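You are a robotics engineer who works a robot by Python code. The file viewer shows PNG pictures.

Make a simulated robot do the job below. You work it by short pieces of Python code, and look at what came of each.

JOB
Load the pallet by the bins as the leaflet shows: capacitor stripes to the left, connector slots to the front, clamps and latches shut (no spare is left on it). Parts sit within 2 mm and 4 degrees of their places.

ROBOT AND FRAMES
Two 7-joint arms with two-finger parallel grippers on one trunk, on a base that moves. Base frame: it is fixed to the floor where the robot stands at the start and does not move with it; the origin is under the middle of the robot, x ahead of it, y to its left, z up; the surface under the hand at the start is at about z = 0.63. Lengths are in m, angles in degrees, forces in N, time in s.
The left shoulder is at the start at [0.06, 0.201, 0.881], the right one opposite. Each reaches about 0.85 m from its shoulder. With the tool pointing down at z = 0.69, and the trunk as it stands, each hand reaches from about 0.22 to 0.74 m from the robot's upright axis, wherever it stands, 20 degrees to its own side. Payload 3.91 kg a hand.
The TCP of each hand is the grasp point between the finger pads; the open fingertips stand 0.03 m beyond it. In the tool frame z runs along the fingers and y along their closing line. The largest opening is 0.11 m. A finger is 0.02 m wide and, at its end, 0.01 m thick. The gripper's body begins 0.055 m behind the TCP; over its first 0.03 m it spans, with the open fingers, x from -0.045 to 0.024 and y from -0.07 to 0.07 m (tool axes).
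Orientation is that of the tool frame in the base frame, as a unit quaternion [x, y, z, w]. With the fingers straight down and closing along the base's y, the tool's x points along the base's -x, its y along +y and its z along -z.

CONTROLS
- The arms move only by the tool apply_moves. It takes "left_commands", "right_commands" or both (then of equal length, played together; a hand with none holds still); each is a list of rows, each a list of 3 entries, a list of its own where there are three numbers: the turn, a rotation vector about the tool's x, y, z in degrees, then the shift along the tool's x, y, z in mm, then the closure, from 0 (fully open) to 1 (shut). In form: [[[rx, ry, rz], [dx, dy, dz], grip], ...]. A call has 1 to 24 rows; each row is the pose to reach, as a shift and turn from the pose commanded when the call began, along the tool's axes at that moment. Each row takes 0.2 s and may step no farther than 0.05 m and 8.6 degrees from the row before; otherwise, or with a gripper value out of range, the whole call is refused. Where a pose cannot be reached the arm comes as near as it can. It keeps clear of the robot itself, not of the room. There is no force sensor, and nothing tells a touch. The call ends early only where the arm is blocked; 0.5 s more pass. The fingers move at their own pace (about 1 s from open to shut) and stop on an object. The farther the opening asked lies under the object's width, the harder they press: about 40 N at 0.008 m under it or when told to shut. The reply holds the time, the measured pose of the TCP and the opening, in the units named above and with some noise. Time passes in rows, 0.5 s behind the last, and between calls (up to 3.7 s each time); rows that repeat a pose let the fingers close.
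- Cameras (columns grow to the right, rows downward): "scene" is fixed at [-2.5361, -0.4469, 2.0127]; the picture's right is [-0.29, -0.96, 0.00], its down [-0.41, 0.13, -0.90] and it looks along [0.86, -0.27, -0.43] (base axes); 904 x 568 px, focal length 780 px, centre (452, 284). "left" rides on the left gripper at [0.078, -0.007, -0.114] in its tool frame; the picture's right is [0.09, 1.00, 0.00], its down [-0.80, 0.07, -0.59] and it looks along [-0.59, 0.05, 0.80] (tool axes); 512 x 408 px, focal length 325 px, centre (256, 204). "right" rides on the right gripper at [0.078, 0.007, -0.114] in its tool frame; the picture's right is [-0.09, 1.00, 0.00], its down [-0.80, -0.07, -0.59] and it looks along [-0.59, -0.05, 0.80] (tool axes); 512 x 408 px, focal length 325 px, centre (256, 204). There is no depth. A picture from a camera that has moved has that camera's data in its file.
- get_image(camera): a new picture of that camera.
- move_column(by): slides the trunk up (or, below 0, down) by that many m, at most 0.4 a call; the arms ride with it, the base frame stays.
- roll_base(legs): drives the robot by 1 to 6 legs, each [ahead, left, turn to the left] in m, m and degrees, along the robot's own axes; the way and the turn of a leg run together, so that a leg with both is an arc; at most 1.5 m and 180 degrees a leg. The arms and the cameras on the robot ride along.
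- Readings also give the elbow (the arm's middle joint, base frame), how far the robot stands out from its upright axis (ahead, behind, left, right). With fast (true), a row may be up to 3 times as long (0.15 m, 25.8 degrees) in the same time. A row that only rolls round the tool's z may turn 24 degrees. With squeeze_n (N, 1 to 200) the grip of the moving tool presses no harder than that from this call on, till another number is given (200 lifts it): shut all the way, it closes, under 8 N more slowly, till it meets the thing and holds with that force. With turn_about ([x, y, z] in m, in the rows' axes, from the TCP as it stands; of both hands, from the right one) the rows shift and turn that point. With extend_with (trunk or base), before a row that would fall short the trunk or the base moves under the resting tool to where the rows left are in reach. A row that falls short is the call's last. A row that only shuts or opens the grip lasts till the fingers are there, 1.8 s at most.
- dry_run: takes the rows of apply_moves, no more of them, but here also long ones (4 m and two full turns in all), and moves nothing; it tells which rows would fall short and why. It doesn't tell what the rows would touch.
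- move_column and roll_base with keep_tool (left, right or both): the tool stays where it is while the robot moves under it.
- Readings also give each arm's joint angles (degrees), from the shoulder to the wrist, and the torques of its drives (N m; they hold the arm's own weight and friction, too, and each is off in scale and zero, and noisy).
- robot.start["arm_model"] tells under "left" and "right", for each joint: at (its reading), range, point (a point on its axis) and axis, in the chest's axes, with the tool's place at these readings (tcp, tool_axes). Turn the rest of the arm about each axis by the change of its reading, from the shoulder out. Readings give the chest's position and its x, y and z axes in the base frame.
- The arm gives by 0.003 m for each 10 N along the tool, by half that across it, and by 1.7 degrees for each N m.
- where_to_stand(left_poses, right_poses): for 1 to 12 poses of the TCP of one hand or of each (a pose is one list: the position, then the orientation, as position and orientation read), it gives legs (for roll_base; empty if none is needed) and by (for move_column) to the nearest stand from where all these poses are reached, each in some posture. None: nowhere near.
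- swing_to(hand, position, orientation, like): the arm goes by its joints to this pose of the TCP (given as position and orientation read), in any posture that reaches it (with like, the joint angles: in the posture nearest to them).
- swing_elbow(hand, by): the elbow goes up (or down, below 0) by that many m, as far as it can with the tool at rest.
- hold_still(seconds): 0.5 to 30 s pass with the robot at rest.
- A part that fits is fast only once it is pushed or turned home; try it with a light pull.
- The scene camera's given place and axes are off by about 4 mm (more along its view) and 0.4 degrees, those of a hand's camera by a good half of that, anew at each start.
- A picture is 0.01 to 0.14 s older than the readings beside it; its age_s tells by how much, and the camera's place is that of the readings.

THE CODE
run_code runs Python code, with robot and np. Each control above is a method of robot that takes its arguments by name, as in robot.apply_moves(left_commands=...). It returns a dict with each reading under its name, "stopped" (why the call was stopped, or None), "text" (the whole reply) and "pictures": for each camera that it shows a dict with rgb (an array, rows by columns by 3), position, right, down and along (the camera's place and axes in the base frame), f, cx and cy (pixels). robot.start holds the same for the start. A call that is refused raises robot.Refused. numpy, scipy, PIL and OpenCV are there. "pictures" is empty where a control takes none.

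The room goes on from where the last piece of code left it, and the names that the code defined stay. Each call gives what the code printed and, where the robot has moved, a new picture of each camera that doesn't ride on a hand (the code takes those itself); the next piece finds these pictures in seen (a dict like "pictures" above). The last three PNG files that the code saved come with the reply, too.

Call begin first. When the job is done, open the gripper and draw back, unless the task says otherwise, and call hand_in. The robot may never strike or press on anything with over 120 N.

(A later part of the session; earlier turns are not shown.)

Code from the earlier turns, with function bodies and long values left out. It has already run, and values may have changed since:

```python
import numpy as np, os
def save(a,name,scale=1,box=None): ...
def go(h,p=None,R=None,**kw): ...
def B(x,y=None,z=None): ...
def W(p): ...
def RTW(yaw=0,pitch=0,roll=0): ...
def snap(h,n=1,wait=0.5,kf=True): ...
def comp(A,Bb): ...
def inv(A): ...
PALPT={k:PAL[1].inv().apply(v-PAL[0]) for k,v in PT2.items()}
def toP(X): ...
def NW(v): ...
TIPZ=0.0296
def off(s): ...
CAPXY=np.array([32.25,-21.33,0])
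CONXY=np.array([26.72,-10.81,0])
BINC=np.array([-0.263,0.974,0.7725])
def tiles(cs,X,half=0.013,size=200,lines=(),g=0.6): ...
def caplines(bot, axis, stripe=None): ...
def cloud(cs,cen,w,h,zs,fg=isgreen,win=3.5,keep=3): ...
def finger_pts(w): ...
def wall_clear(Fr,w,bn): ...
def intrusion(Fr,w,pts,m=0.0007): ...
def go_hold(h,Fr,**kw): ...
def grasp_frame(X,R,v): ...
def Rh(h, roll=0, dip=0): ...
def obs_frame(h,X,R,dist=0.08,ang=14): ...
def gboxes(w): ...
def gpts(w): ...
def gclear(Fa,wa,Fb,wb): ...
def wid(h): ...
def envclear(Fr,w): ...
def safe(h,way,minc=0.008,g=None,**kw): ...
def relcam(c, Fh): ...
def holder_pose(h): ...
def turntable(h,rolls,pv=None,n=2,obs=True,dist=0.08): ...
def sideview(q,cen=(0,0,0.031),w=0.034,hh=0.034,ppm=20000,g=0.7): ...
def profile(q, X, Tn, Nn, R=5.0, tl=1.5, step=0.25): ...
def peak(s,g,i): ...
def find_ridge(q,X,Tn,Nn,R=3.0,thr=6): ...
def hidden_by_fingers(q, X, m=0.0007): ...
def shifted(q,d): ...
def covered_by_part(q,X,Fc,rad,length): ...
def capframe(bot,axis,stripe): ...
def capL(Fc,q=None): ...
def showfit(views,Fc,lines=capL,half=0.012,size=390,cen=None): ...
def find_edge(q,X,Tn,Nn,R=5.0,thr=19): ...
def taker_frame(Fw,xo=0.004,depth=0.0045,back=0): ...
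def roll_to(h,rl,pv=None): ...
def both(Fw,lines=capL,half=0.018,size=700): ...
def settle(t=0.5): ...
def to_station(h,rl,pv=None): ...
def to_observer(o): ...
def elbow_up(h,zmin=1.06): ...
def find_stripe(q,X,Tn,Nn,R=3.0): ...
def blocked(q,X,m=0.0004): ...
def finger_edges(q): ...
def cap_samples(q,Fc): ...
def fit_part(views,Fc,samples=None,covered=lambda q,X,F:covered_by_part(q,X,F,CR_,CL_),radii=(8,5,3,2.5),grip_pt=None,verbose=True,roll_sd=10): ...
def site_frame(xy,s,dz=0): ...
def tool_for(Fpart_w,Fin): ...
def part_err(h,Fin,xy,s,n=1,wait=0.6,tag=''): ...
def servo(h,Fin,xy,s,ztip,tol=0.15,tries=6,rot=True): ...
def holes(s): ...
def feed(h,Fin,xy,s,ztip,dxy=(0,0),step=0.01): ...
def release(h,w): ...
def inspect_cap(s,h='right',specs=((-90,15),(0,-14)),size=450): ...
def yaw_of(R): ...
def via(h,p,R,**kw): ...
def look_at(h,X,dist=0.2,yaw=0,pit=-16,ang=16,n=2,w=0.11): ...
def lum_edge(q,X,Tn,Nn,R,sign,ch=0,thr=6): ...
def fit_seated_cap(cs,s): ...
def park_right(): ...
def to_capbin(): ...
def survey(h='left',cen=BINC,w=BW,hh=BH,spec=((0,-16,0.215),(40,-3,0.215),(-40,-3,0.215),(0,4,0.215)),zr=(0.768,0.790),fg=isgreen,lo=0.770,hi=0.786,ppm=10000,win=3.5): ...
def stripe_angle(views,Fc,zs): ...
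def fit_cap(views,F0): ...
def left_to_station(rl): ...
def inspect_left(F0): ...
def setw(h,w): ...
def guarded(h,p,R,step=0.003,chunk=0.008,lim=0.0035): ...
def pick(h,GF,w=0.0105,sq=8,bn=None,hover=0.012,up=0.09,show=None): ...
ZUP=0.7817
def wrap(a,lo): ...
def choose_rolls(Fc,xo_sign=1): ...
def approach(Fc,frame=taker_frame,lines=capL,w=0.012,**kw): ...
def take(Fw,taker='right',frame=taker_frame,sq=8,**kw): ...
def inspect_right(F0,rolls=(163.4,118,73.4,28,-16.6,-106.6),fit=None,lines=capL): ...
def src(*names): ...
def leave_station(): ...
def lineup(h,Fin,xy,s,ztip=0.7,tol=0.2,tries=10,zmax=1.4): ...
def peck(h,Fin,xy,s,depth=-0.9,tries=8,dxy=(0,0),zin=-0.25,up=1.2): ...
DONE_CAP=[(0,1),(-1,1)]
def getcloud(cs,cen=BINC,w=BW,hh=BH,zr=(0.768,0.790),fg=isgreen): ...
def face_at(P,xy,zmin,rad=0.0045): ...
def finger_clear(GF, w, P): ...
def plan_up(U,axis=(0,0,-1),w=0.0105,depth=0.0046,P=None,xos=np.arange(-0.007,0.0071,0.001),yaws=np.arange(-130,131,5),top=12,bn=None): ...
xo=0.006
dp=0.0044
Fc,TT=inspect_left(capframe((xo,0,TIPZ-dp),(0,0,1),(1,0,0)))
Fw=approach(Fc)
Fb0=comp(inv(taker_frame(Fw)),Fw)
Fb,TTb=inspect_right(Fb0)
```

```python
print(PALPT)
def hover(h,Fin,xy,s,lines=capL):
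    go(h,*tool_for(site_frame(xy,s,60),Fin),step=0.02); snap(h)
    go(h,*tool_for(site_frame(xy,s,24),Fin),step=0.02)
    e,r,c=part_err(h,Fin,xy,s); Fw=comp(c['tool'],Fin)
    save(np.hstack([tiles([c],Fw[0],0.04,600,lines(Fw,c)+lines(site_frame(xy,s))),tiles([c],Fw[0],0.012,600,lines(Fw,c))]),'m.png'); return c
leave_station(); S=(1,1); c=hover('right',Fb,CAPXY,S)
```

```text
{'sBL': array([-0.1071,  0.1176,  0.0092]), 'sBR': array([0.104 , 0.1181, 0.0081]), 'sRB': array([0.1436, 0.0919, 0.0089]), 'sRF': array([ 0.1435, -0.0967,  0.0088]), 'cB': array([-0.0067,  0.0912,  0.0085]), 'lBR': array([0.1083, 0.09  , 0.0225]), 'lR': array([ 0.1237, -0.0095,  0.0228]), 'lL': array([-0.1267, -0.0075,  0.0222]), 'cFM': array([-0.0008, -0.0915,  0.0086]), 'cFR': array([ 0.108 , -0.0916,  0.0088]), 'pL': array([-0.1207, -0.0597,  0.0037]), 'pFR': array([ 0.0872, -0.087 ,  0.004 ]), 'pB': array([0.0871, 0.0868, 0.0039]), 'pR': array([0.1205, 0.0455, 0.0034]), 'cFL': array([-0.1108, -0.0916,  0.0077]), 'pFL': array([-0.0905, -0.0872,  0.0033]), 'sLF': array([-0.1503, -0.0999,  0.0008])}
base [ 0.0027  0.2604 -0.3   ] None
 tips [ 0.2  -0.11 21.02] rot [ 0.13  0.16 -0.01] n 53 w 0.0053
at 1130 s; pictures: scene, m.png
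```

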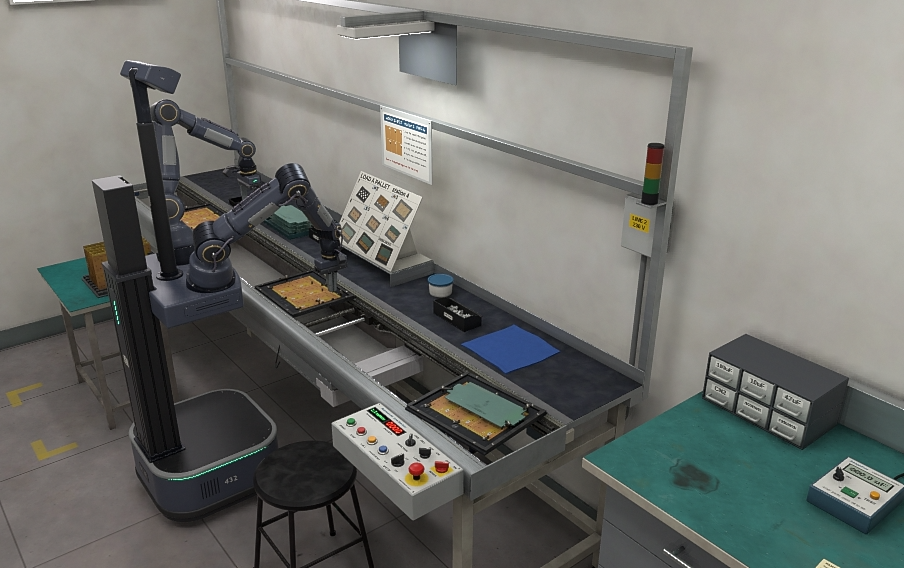

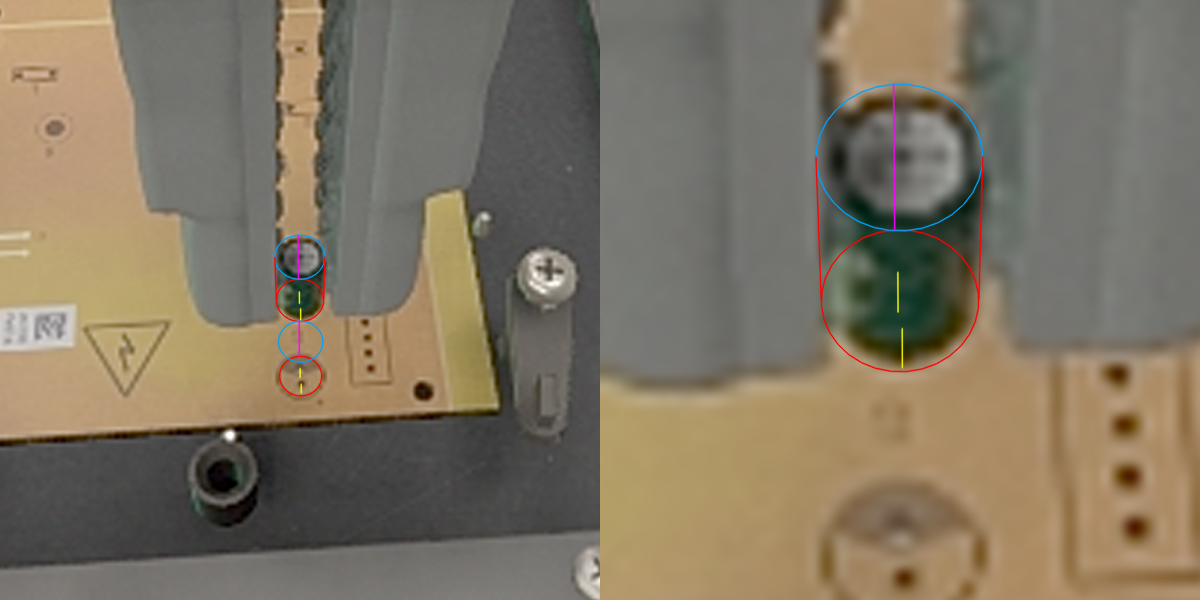

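```python
def insert_cap(h,Fin,s):
    xy=CAPXY
    e,r,c=servo(h,Fin,xy,s,2.5,0.6,tries=2)
    ok,e,c=peck(h,Fin,xy,s,tries=6)
    if ok:
        for z in (-2.1,-3.2,-4.2):
            e,r,c=feed(h,Fin,xy,s,z)
            if e[2]>z+1.2: break
    Fw=comp(c['tool'],Fin)
    save(np.hstack([tiles([c],Fw[0],0.012,600),tiles([c],Fw[0],0.012,600,capL(Fw,c))]),'m.png'); print(ok); return ok,e
ok,e=insert_cap('right',Fb,S)
```

```text
servo tips [ 0.18 -0.15 20.97] rot [ 0.12  0.18 -0.01] n 52 w 0.0053
  servo tips [0.54 0.11 2.54] rot [ 0.1   0.18 -0.01] n 34 w 0.0053
  up   tips [-0.28  0.09  1.49] rot [ 0.13  0.19 -0.03] n 34 w 0.0053
  peck tips [-0.01  0.25 -0.46] rot [ 0.17  0.21 -0.04] n 32 w 0.0053
feed -2.1 tips [ 0.25 -0.23 -2.12] rot [ 0.19  0.25 -0.01] n 31 w 0.0053
     torques [-7.5, -16.86, 1.73, -3.68, -0.03, -0.11, -0.09]
feed -3.2 tips [-0.21 -0.14 -2.92] rot [ 0.13  0.22 -0.01] n 30 w 0.0053
     torques [-7.63, -16.75, 1.74, -3.56, -0.02, -0.12, -0.09]
feed -4.2 tips [ 0.01 -0.04 -3.34] rot [ 0.23  0.24 -0.09] n 30 w 0.0053
     torques [-6.96, -16.06, 1.21, -2.98, -0.04, 0.09, -0.08]
True
at 1138 s; pictures: scene, m.png
```

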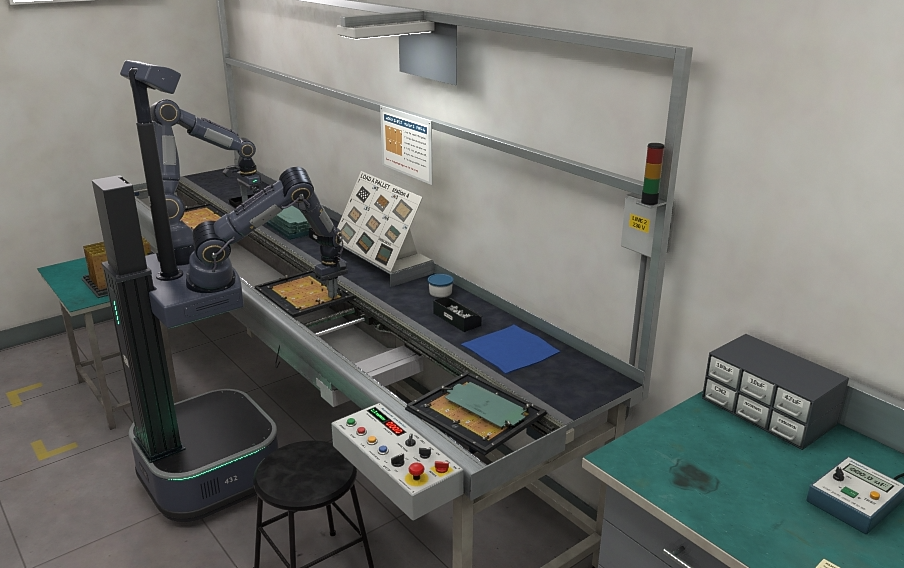

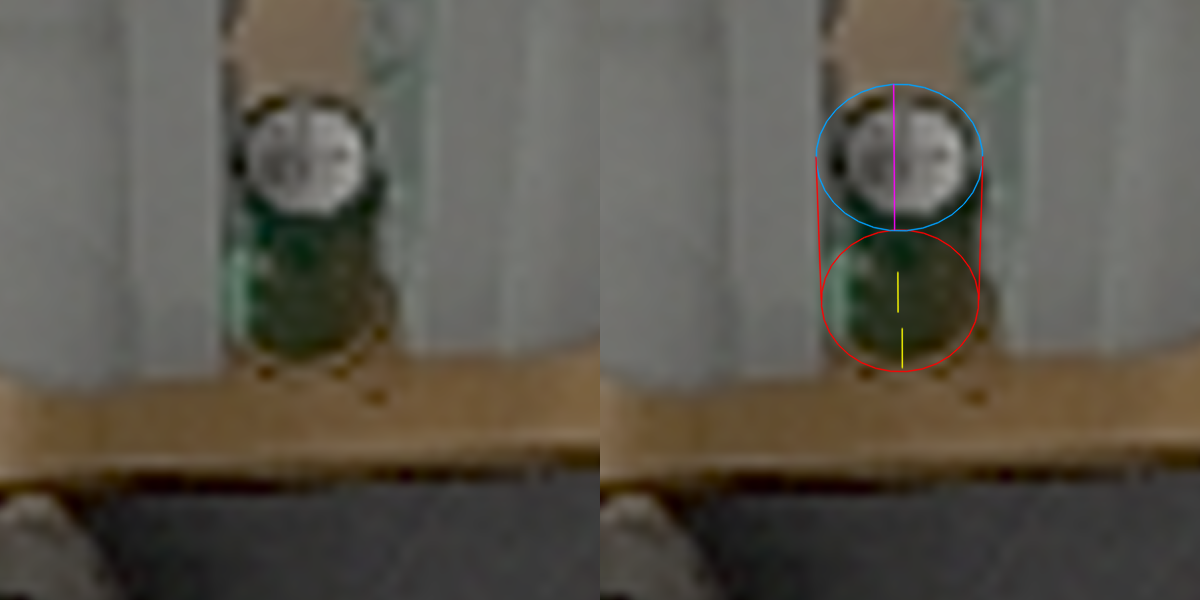

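```python
release('right',0.012); setw('right',0.11)
a,cs=inspect_cap(S); save(a,'m2.png'); F=fit_seated_cap(cs,S); DONE_CAP.append(S)
park_right(); to_capbin(); SV=survey(); CLD=getcloud(SV)
```

```text
right width 0.0127 None
right width 0.1096 None
cap (1, 1) offset [-0.22  0.04  0.13] rot [ 0.9 -0.3  2.1] n [26 30 40] res 0.43
base [-0.0778  0.3813 -0.1   ] None
tracks 208 res 0.2618073478852736 -> 0.1306738762792179 [[0.4, -0.0, -0.1], [-0.2, 0.2, 0.1], [-0.0, -0.0, -0.1], [0.0, -0.1, 0.1]]
at 1173 s; pictures: scene, m2.png, m.png
```

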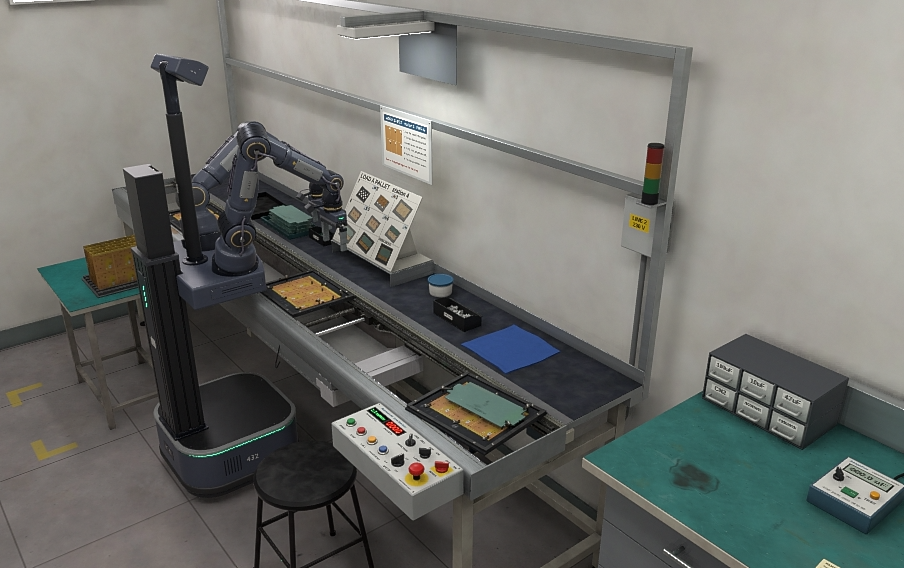

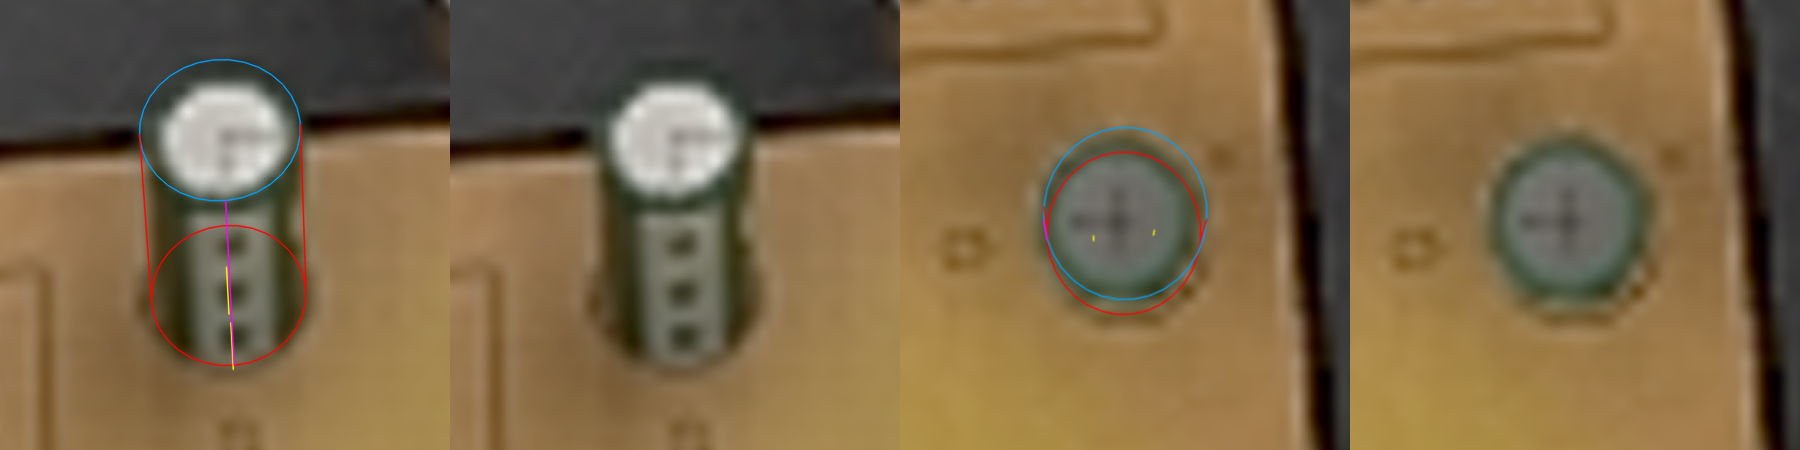

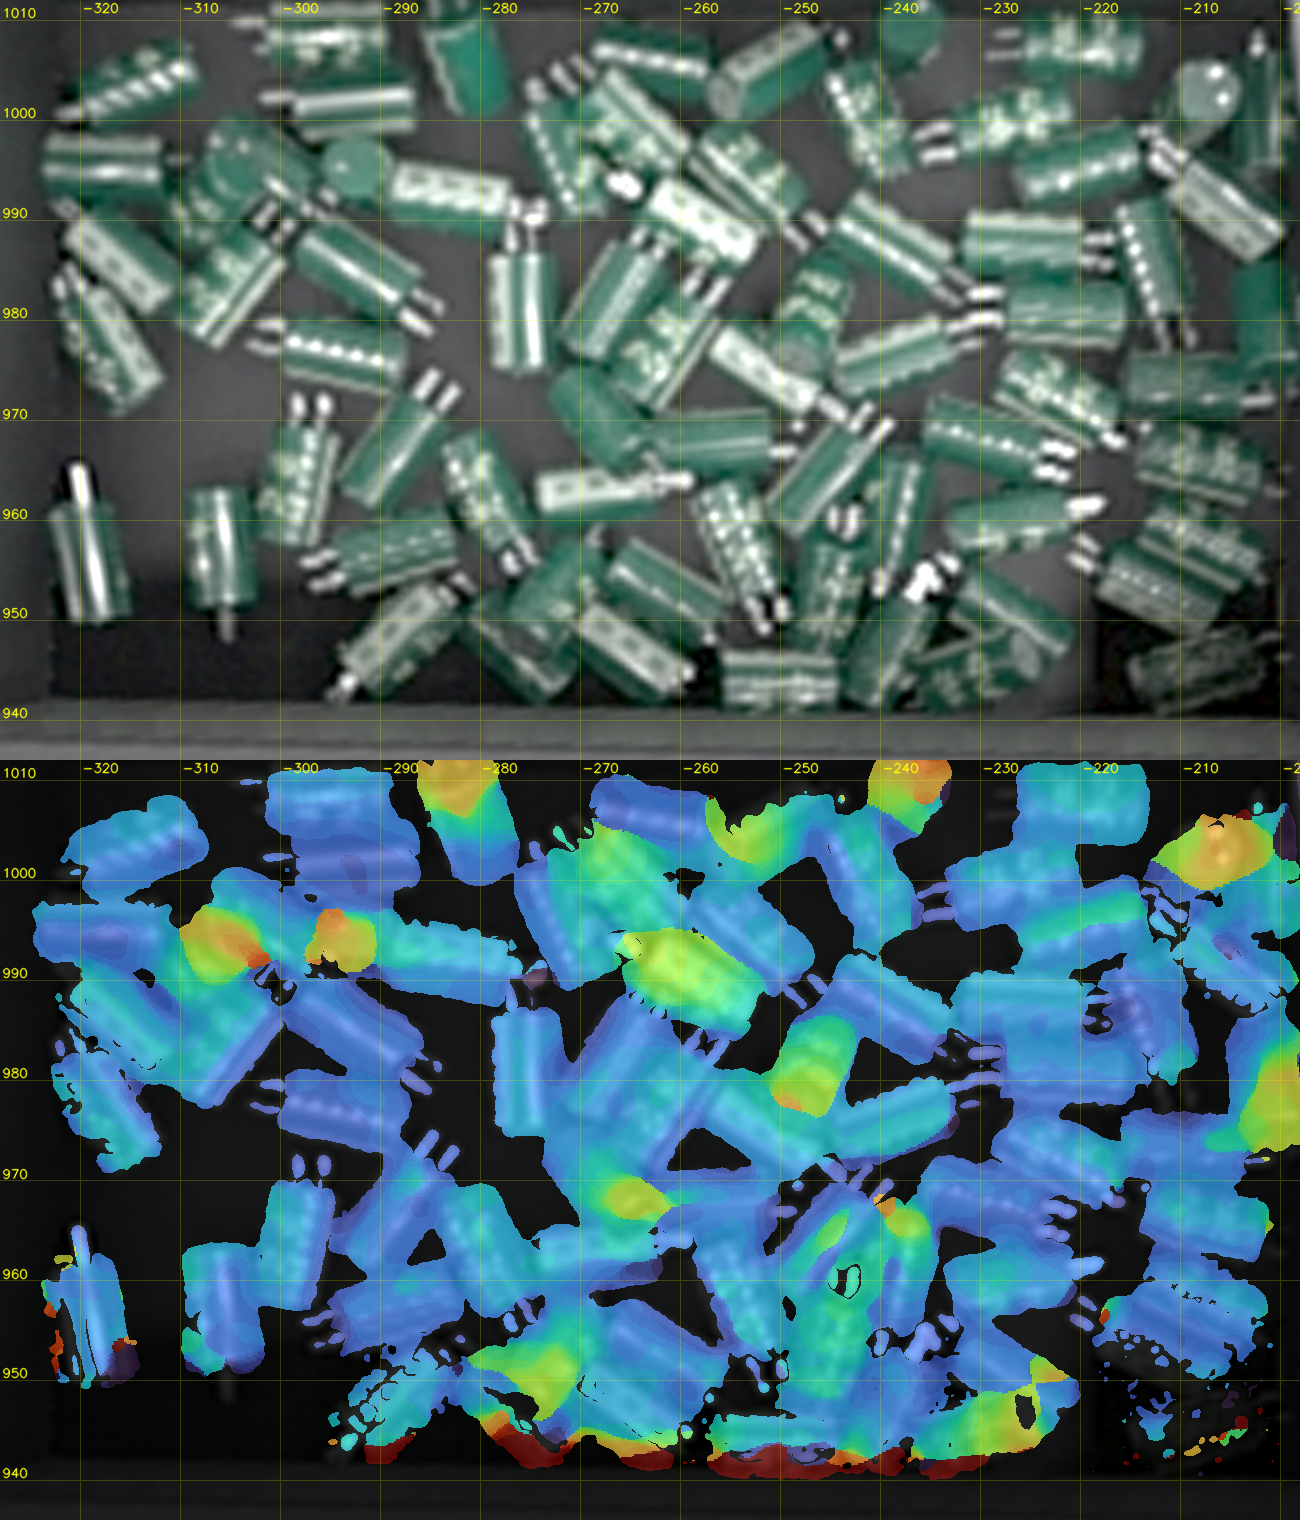

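```python
print(W(SV[0]['position']))
def o2w(c,x,y,z,z0=BINC[2]): # ortho picture position to true position at height z
    cp=c['position']; P=B(x,y,z0); return cp+(P-cp)*(z-cp[2])/(P[2]-cp[2])
U2=o2w(SV[0],-0.2923,0.9951,ZUP); print(W(U2))
save(tiles(SV,U2,0.010,400,caplines(U2,[0,0,-1])),'m.png')
r=plan_up(U2,top=8,w=0.010,depth=0.0044)
```

```text
[-0.263   0.9581  0.9913]
[-0.2911  0.9935  0.7817]
yaw 35 xo -7.0 wall 2.4 clear -0.4
yaw 30 xo -7.0 wall 3.8 clear -1.1
yaw 40 xo -7.0 wall 1.2 clear -0.3
yaw 25 xo -7.0 wall 5.2 clear -2.0
yaw 35 xo -6.0 wall 1.6 clear -1.3
yaw 30 xo -6.0 wall 2.9 clear -2.1
yaw 20 xo -7.0 wall 6.7 clear -2.8
yaw 25 xo -6.0 wall 4.3 clear -3.0
at 1173 s; pictures: m.png
```

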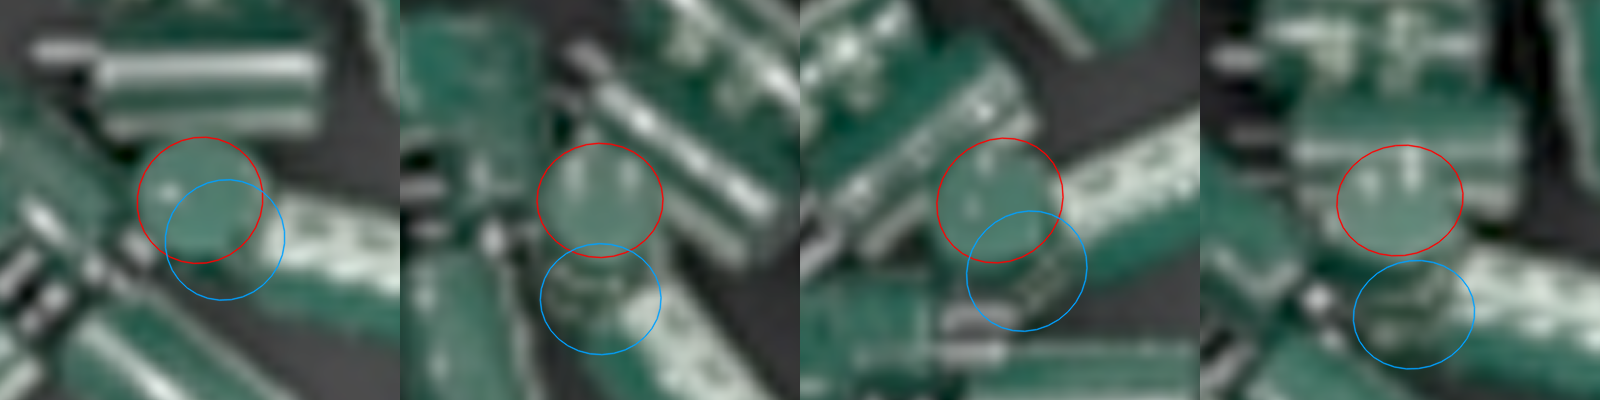

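```python
xo=-0.0066; dp=0.0043; U=U2
GF=grasp_frame(U,RTW(35,0),(xo,0,TIPZ-dp)); pick('left',GF,w=0.010,show=caplines(U,[0,0,-1]))
```

```text
reach True [ -5.  65. -17.  65.  -6.  51.  37.] wall 2.1
left width 0.0105 None
at depth err [-1.   0.4  1.6 -0.2 -0.   0.2] [-5.95, -16.78, 0.4, -4.18, 0.01, -0.09, -0.02]
left width 0.0053 None
lifted width 0.0054
at 1192 s; pictures: scene, m.png
```

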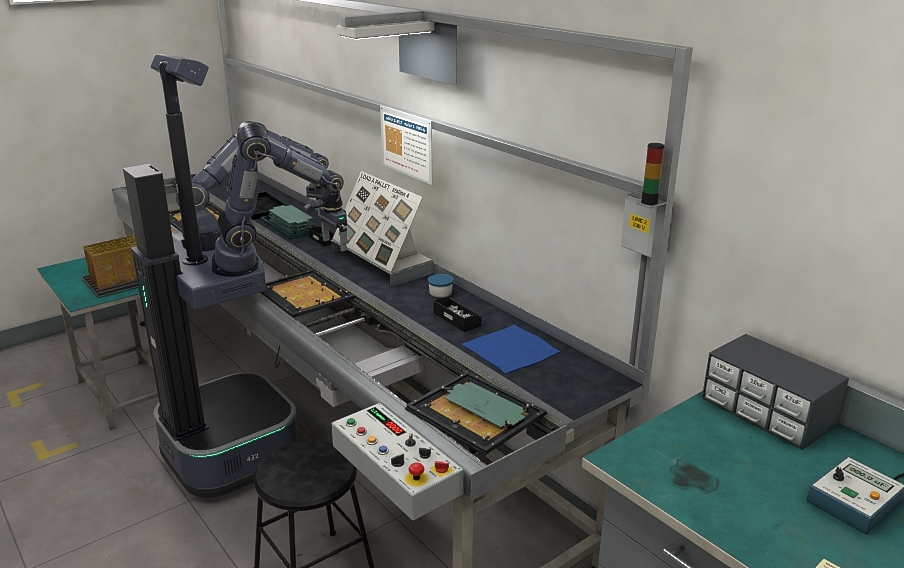

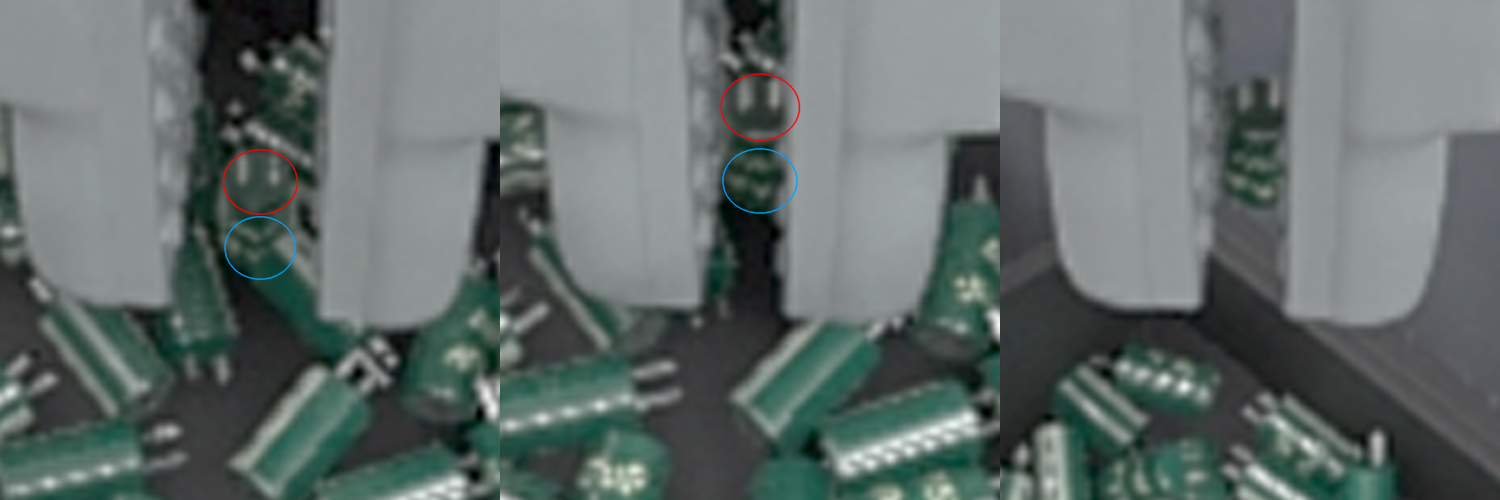

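```python
Fc,TT=inspect_left(capframe((xo,0,TIPZ-dp),(0,0,1),(1,0,0)))
Fw=approach(Fc)
```

```text
stripe score 0.86 0.46
{'fs': (23, 0.08), 'ft': (36, 0.33), 'ld': (24, 0.1), 'st': (14, 0.1), 'cb': (6, 0.17), 'fi': (48, 0.16), 'ct': (12, 0.23), 'cs': (86, 0.33)} bias [ 0.91 -0.47 -0.56 -0.26] shift [[0.52, -0.33], [0.75, 0.26], [0.42, -0.07], [0.86, -0.27]]
origin [-6.92 -0.01 25.59] axis [ 0.0075 -0.0003  1.    ] x [ 0.216  0.976 -0.001] lead tips [-6.94 -0.01 22.09]
rolls -107.5131348000737 30
right width 0.0174 None
at 1234 s; pictures: scene, m2.png, m.png
```

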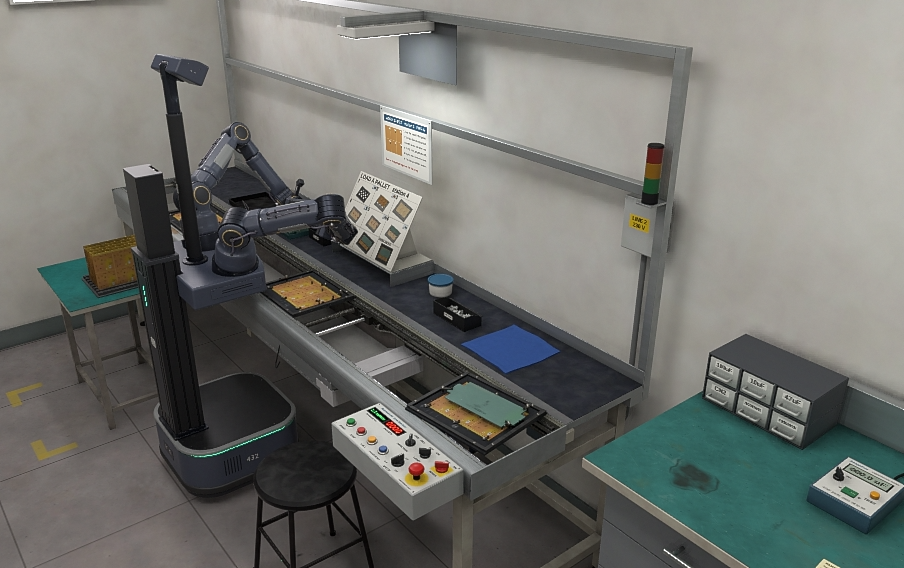

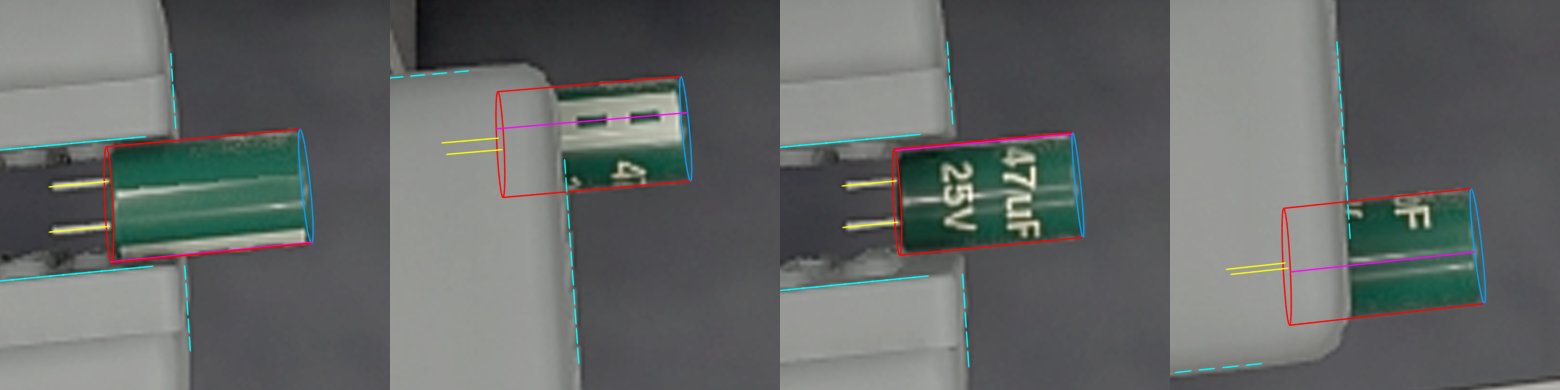

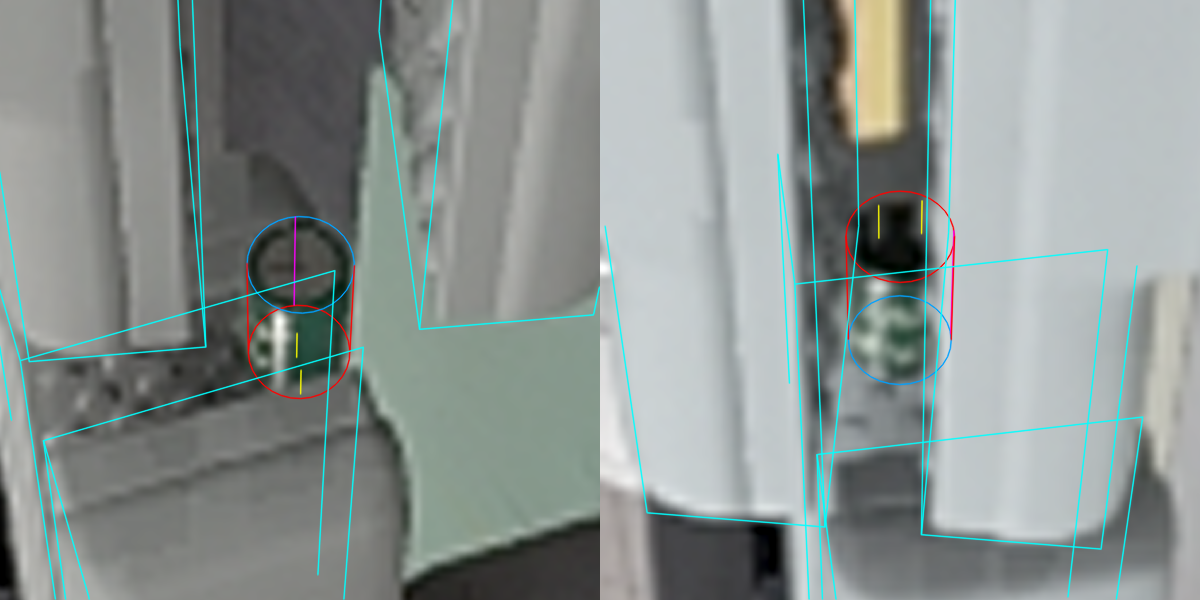

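```python
Fb0=comp(inv(taker_frame(Fw)),Fw)
take(Fw); Fb,TTb=inspect_right(Fb0)
```

```text
right width 0.0051 None
left width 0.014 None
giver open 0.014
left width 0.0137 None
held 0.0054
{'fs': (32, 0.49), 'ft': (30, 0.48), 'ld': (60, 0.06), 'st': (24, 0.06), 'cb': (32, 0.18), 'fi': (48, 0.21), 'ct': (2, 0.86), 'cs': (108, 0.36)} bias [ 2.68 -0.04 -0.31 -0.82] shift [[0.38, -0.69], [0.81, -0.27], [0.35, -0.62], [-0.16, -0.11], [-0.34, -0.02], [0.1, -0.23]]
origin [ 3.91 -0.06 35.72] axis [-0.0013  0.0102 -0.9999] x [ 1.     0.031 -0.001] lead tips [ 3.92 -0.1  39.22]
at 1271 s; pictures: scene, m2.png
```

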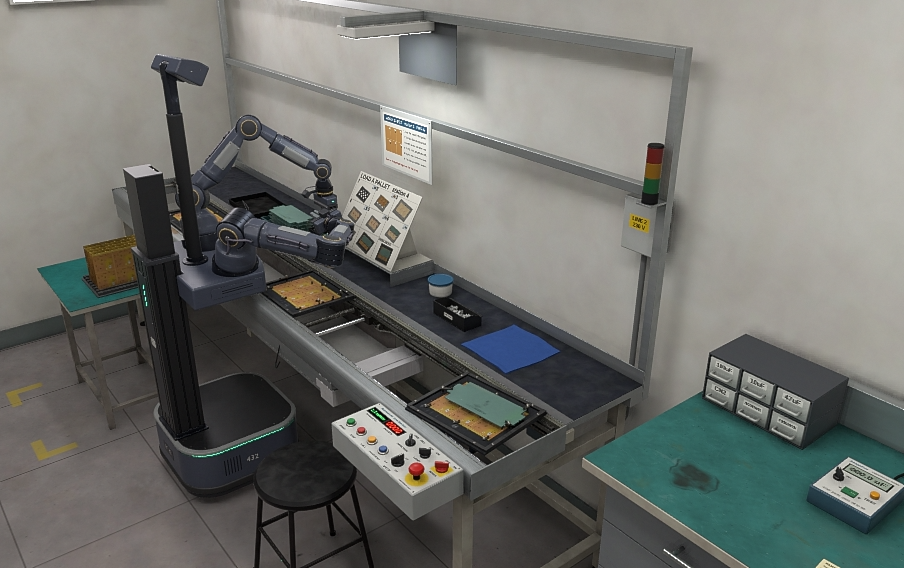

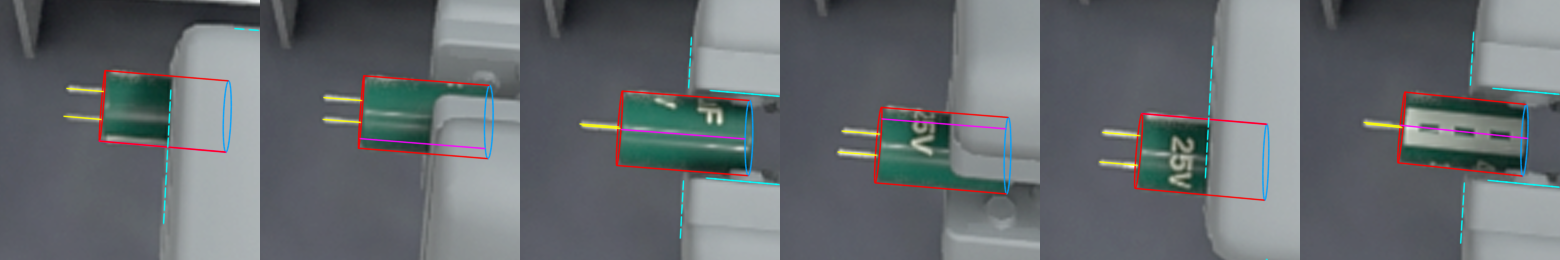

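```python
leave_station(); S=(1,0); c=hover('right',Fb,CAPXY,S)
Ft=tool_for(site_frame(CAPXY,S,0),Fb)
fl=[(Ft[0]+Ft[1].apply(np.array([[x,s*y,z] for x,y in((-.01,.003),(.01,.003),(.01,.017),(-.01,.017),(-.01,.003))])),(0,255,255)) for s in(1,-1) for z in (TIPZ-0.016,)]
print(toP(Ft[0]+Ft[1].apply([0.01,0,TIPZ])))
save(tiles([c],NW(CAPXY+off(S)+[0,0,15]),0.04,800,fl),'m2.png')
```

```text
base [ 0.0052  0.2598 -0.1   ] None
 tips [ 0.18 -1.12 19.97] rot [-0.12  0.22 -0.1 ] n 38 w 0.0054
[116.6811 -20.8854   6.4332]
at 1289 s; pictures: scene, m.png, m2.png
```

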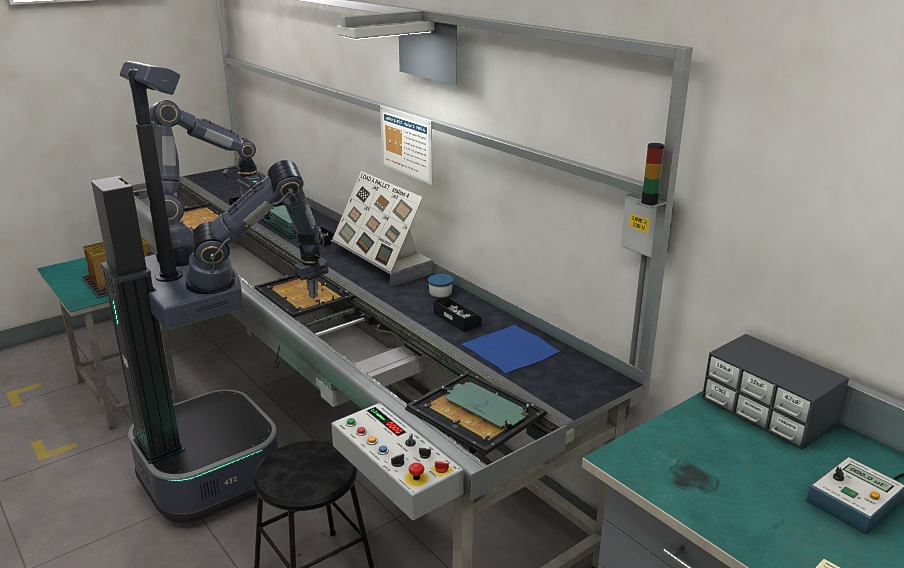

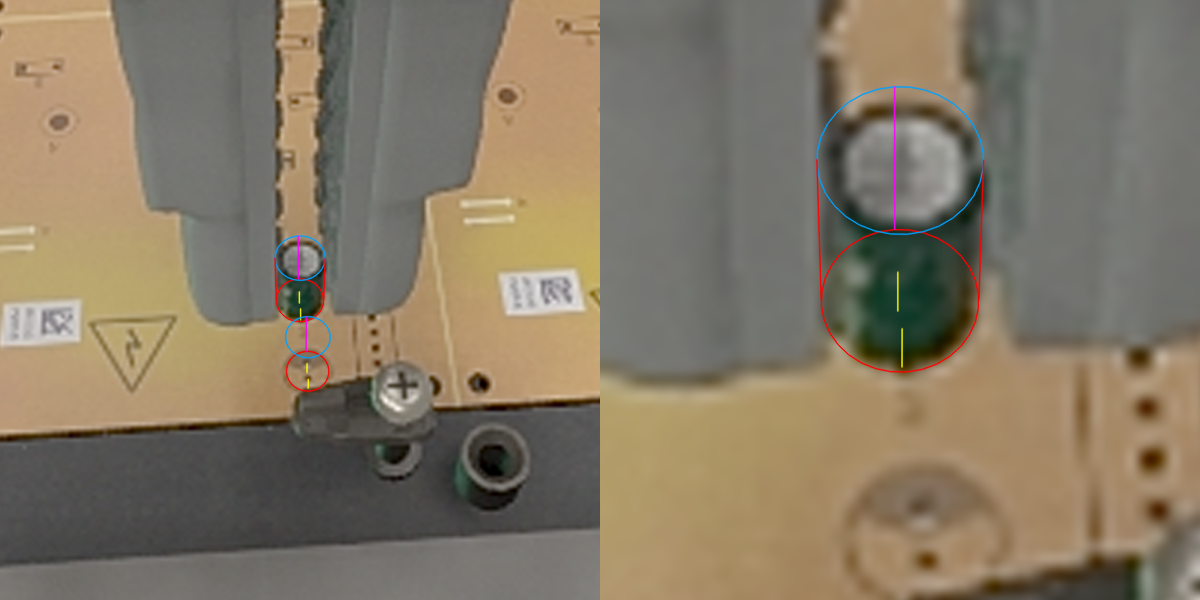

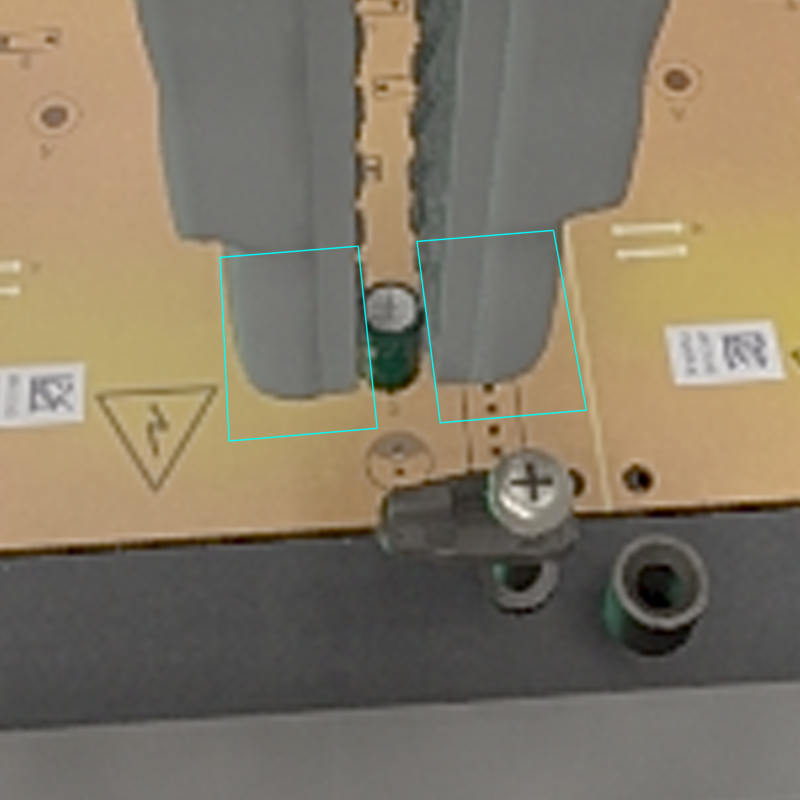

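```python
ok,e=insert_cap('right',Fb,S)
```

```text
servo tips [ 0.18 -1.1  19.99] rot [-0.12  0.2  -0.1 ] n 37 w 0.0054
  servo tips [0.71 1.05 1.73] rot [ 0.22 -0.1   0.35] n 31 w 0.0054
  servo end tips [0.16 0.39 2.3 ] rot [ 0.2  -0.15  0.37] n 32 w 0.0054
  up   tips [-0.22  0.27  1.37] rot [ 0.2  -0.1   0.37] n 31 w 0.0054
  peck tips [ 0.12  0.27 -0.09] rot [ 0.14 -0.17  0.34] n 30 w 0.0054
  up   tips [0.5  0.62 0.65] rot [ 0.2  -0.12  0.35] n 31 w 0.0054
  peck tips [ 0.13  0.17 -0.12] rot [ 0.26 -0.1   0.35] n 30 w 0.0054
  up   tips [-0.42  0.16  1.3 ] rot [ 0.2  -0.13  0.37] n 31 w 0.0054
  peck tips [ 0.27 -0.2  -0.09] rot [ 0.19 -0.16  0.39] n 30 w 0.0054
  up   tips [ 0.51 -0.06  0.61] rot [ 0.19 -0.09  0.36] n 31 w 0.0054
  peck tips [ 0.28  0.17 -0.15] rot [ 0.22 -0.22  0.34] n 30 w 0.0054
  up   tips [ 0.43 -0.42  1.21] rot [ 0.23 -0.09  0.35] n 31 w 0.0054
  peck tips [-0.01  0.52 -0.02] rot [ 0.18 -0.08  0.39] n 32 w 0.0054
  up   tips [-0.57  0.55  1.37] rot [ 0.19 -0.13  0.38] n 31 w 0.0054
  peck tips [ 0.14  0.06 -0.22] rot [ 0.2  -0.11  0.36] n 30 w 0.0054
False
at 1308 s; pictures: scene, m.png
```

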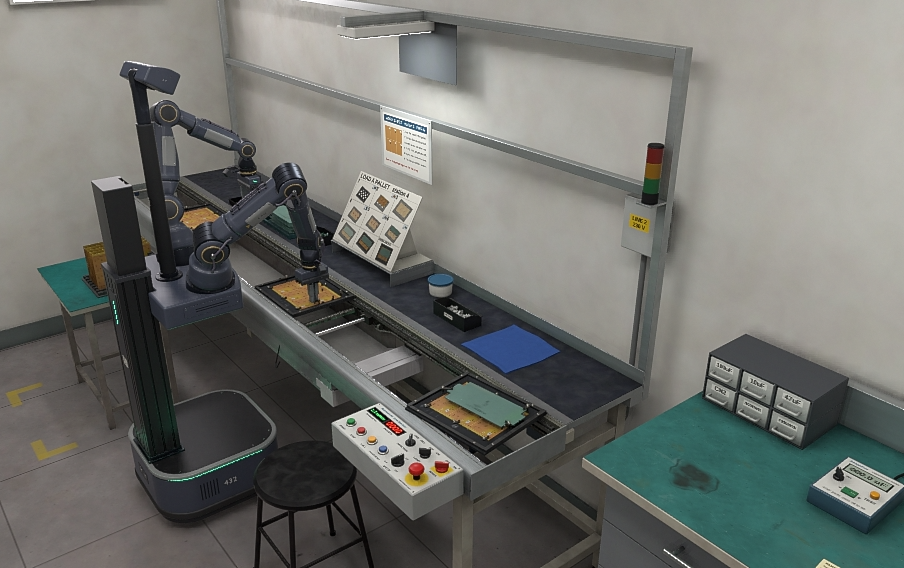

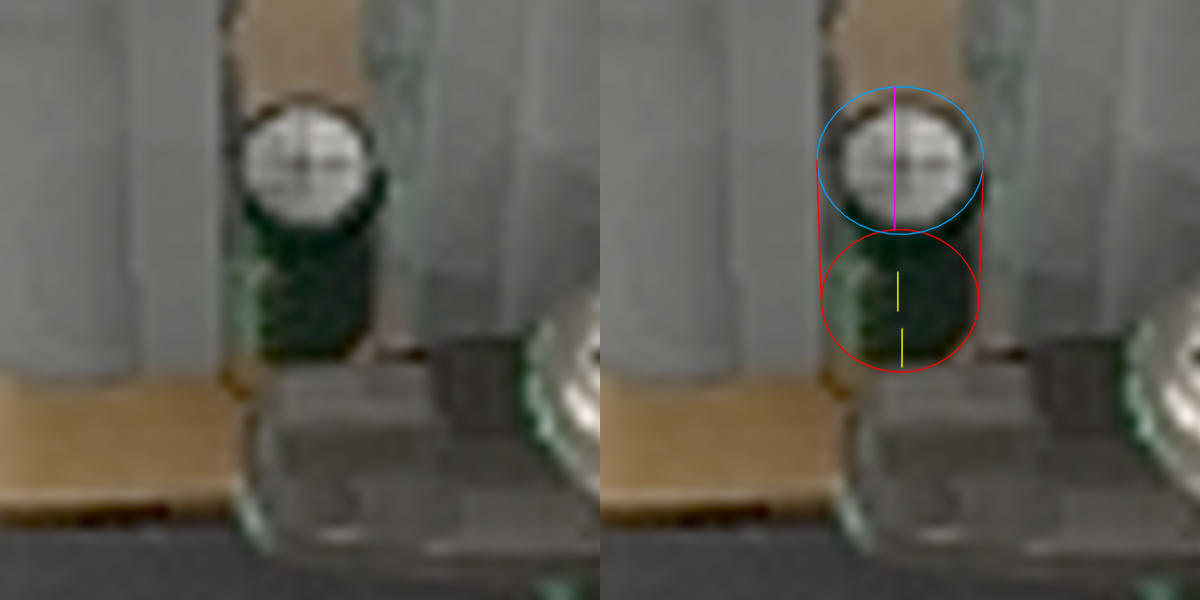

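```python
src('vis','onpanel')
go('right',*tool_for(site_frame(CAPXY,S,14),Fb),step=0.005)
e,r,c2=part_err('right',Fb,CAPXY,S,n=3)
def holelines(xy,s,xs,rad=0.55):
    t=np.linspace(0,2*np.pi,17); return [(np.array([NW(xy+off(s)+[x+rad*np.cos(a),rad*np.sin(a),0]) for a in t]),(255,0,0)) for x in xs]
HL=holelines(CAPXY,S,(-1.25,1.25))+holelines(CAPXY,S,(0,),3.4)+holelines(CONXY,S,(-5,-2.5,0,2.5,5))
X=NW(CAPXY+off(S)+[-1,4,0])
save(np.vstack([np.hstack([tiles([q],X,0.011,600,HL),tiles([q],X,0.011,600)]) for q in (c,c2)]),'m.png')
```

```text
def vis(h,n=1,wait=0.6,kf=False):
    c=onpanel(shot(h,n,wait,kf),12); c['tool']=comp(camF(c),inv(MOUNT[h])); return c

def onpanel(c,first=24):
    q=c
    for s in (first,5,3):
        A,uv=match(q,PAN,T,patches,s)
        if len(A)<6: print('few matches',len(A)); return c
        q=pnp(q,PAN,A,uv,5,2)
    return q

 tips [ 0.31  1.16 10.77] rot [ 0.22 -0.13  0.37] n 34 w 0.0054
at 1310 s; pictures: scene, m.png
```

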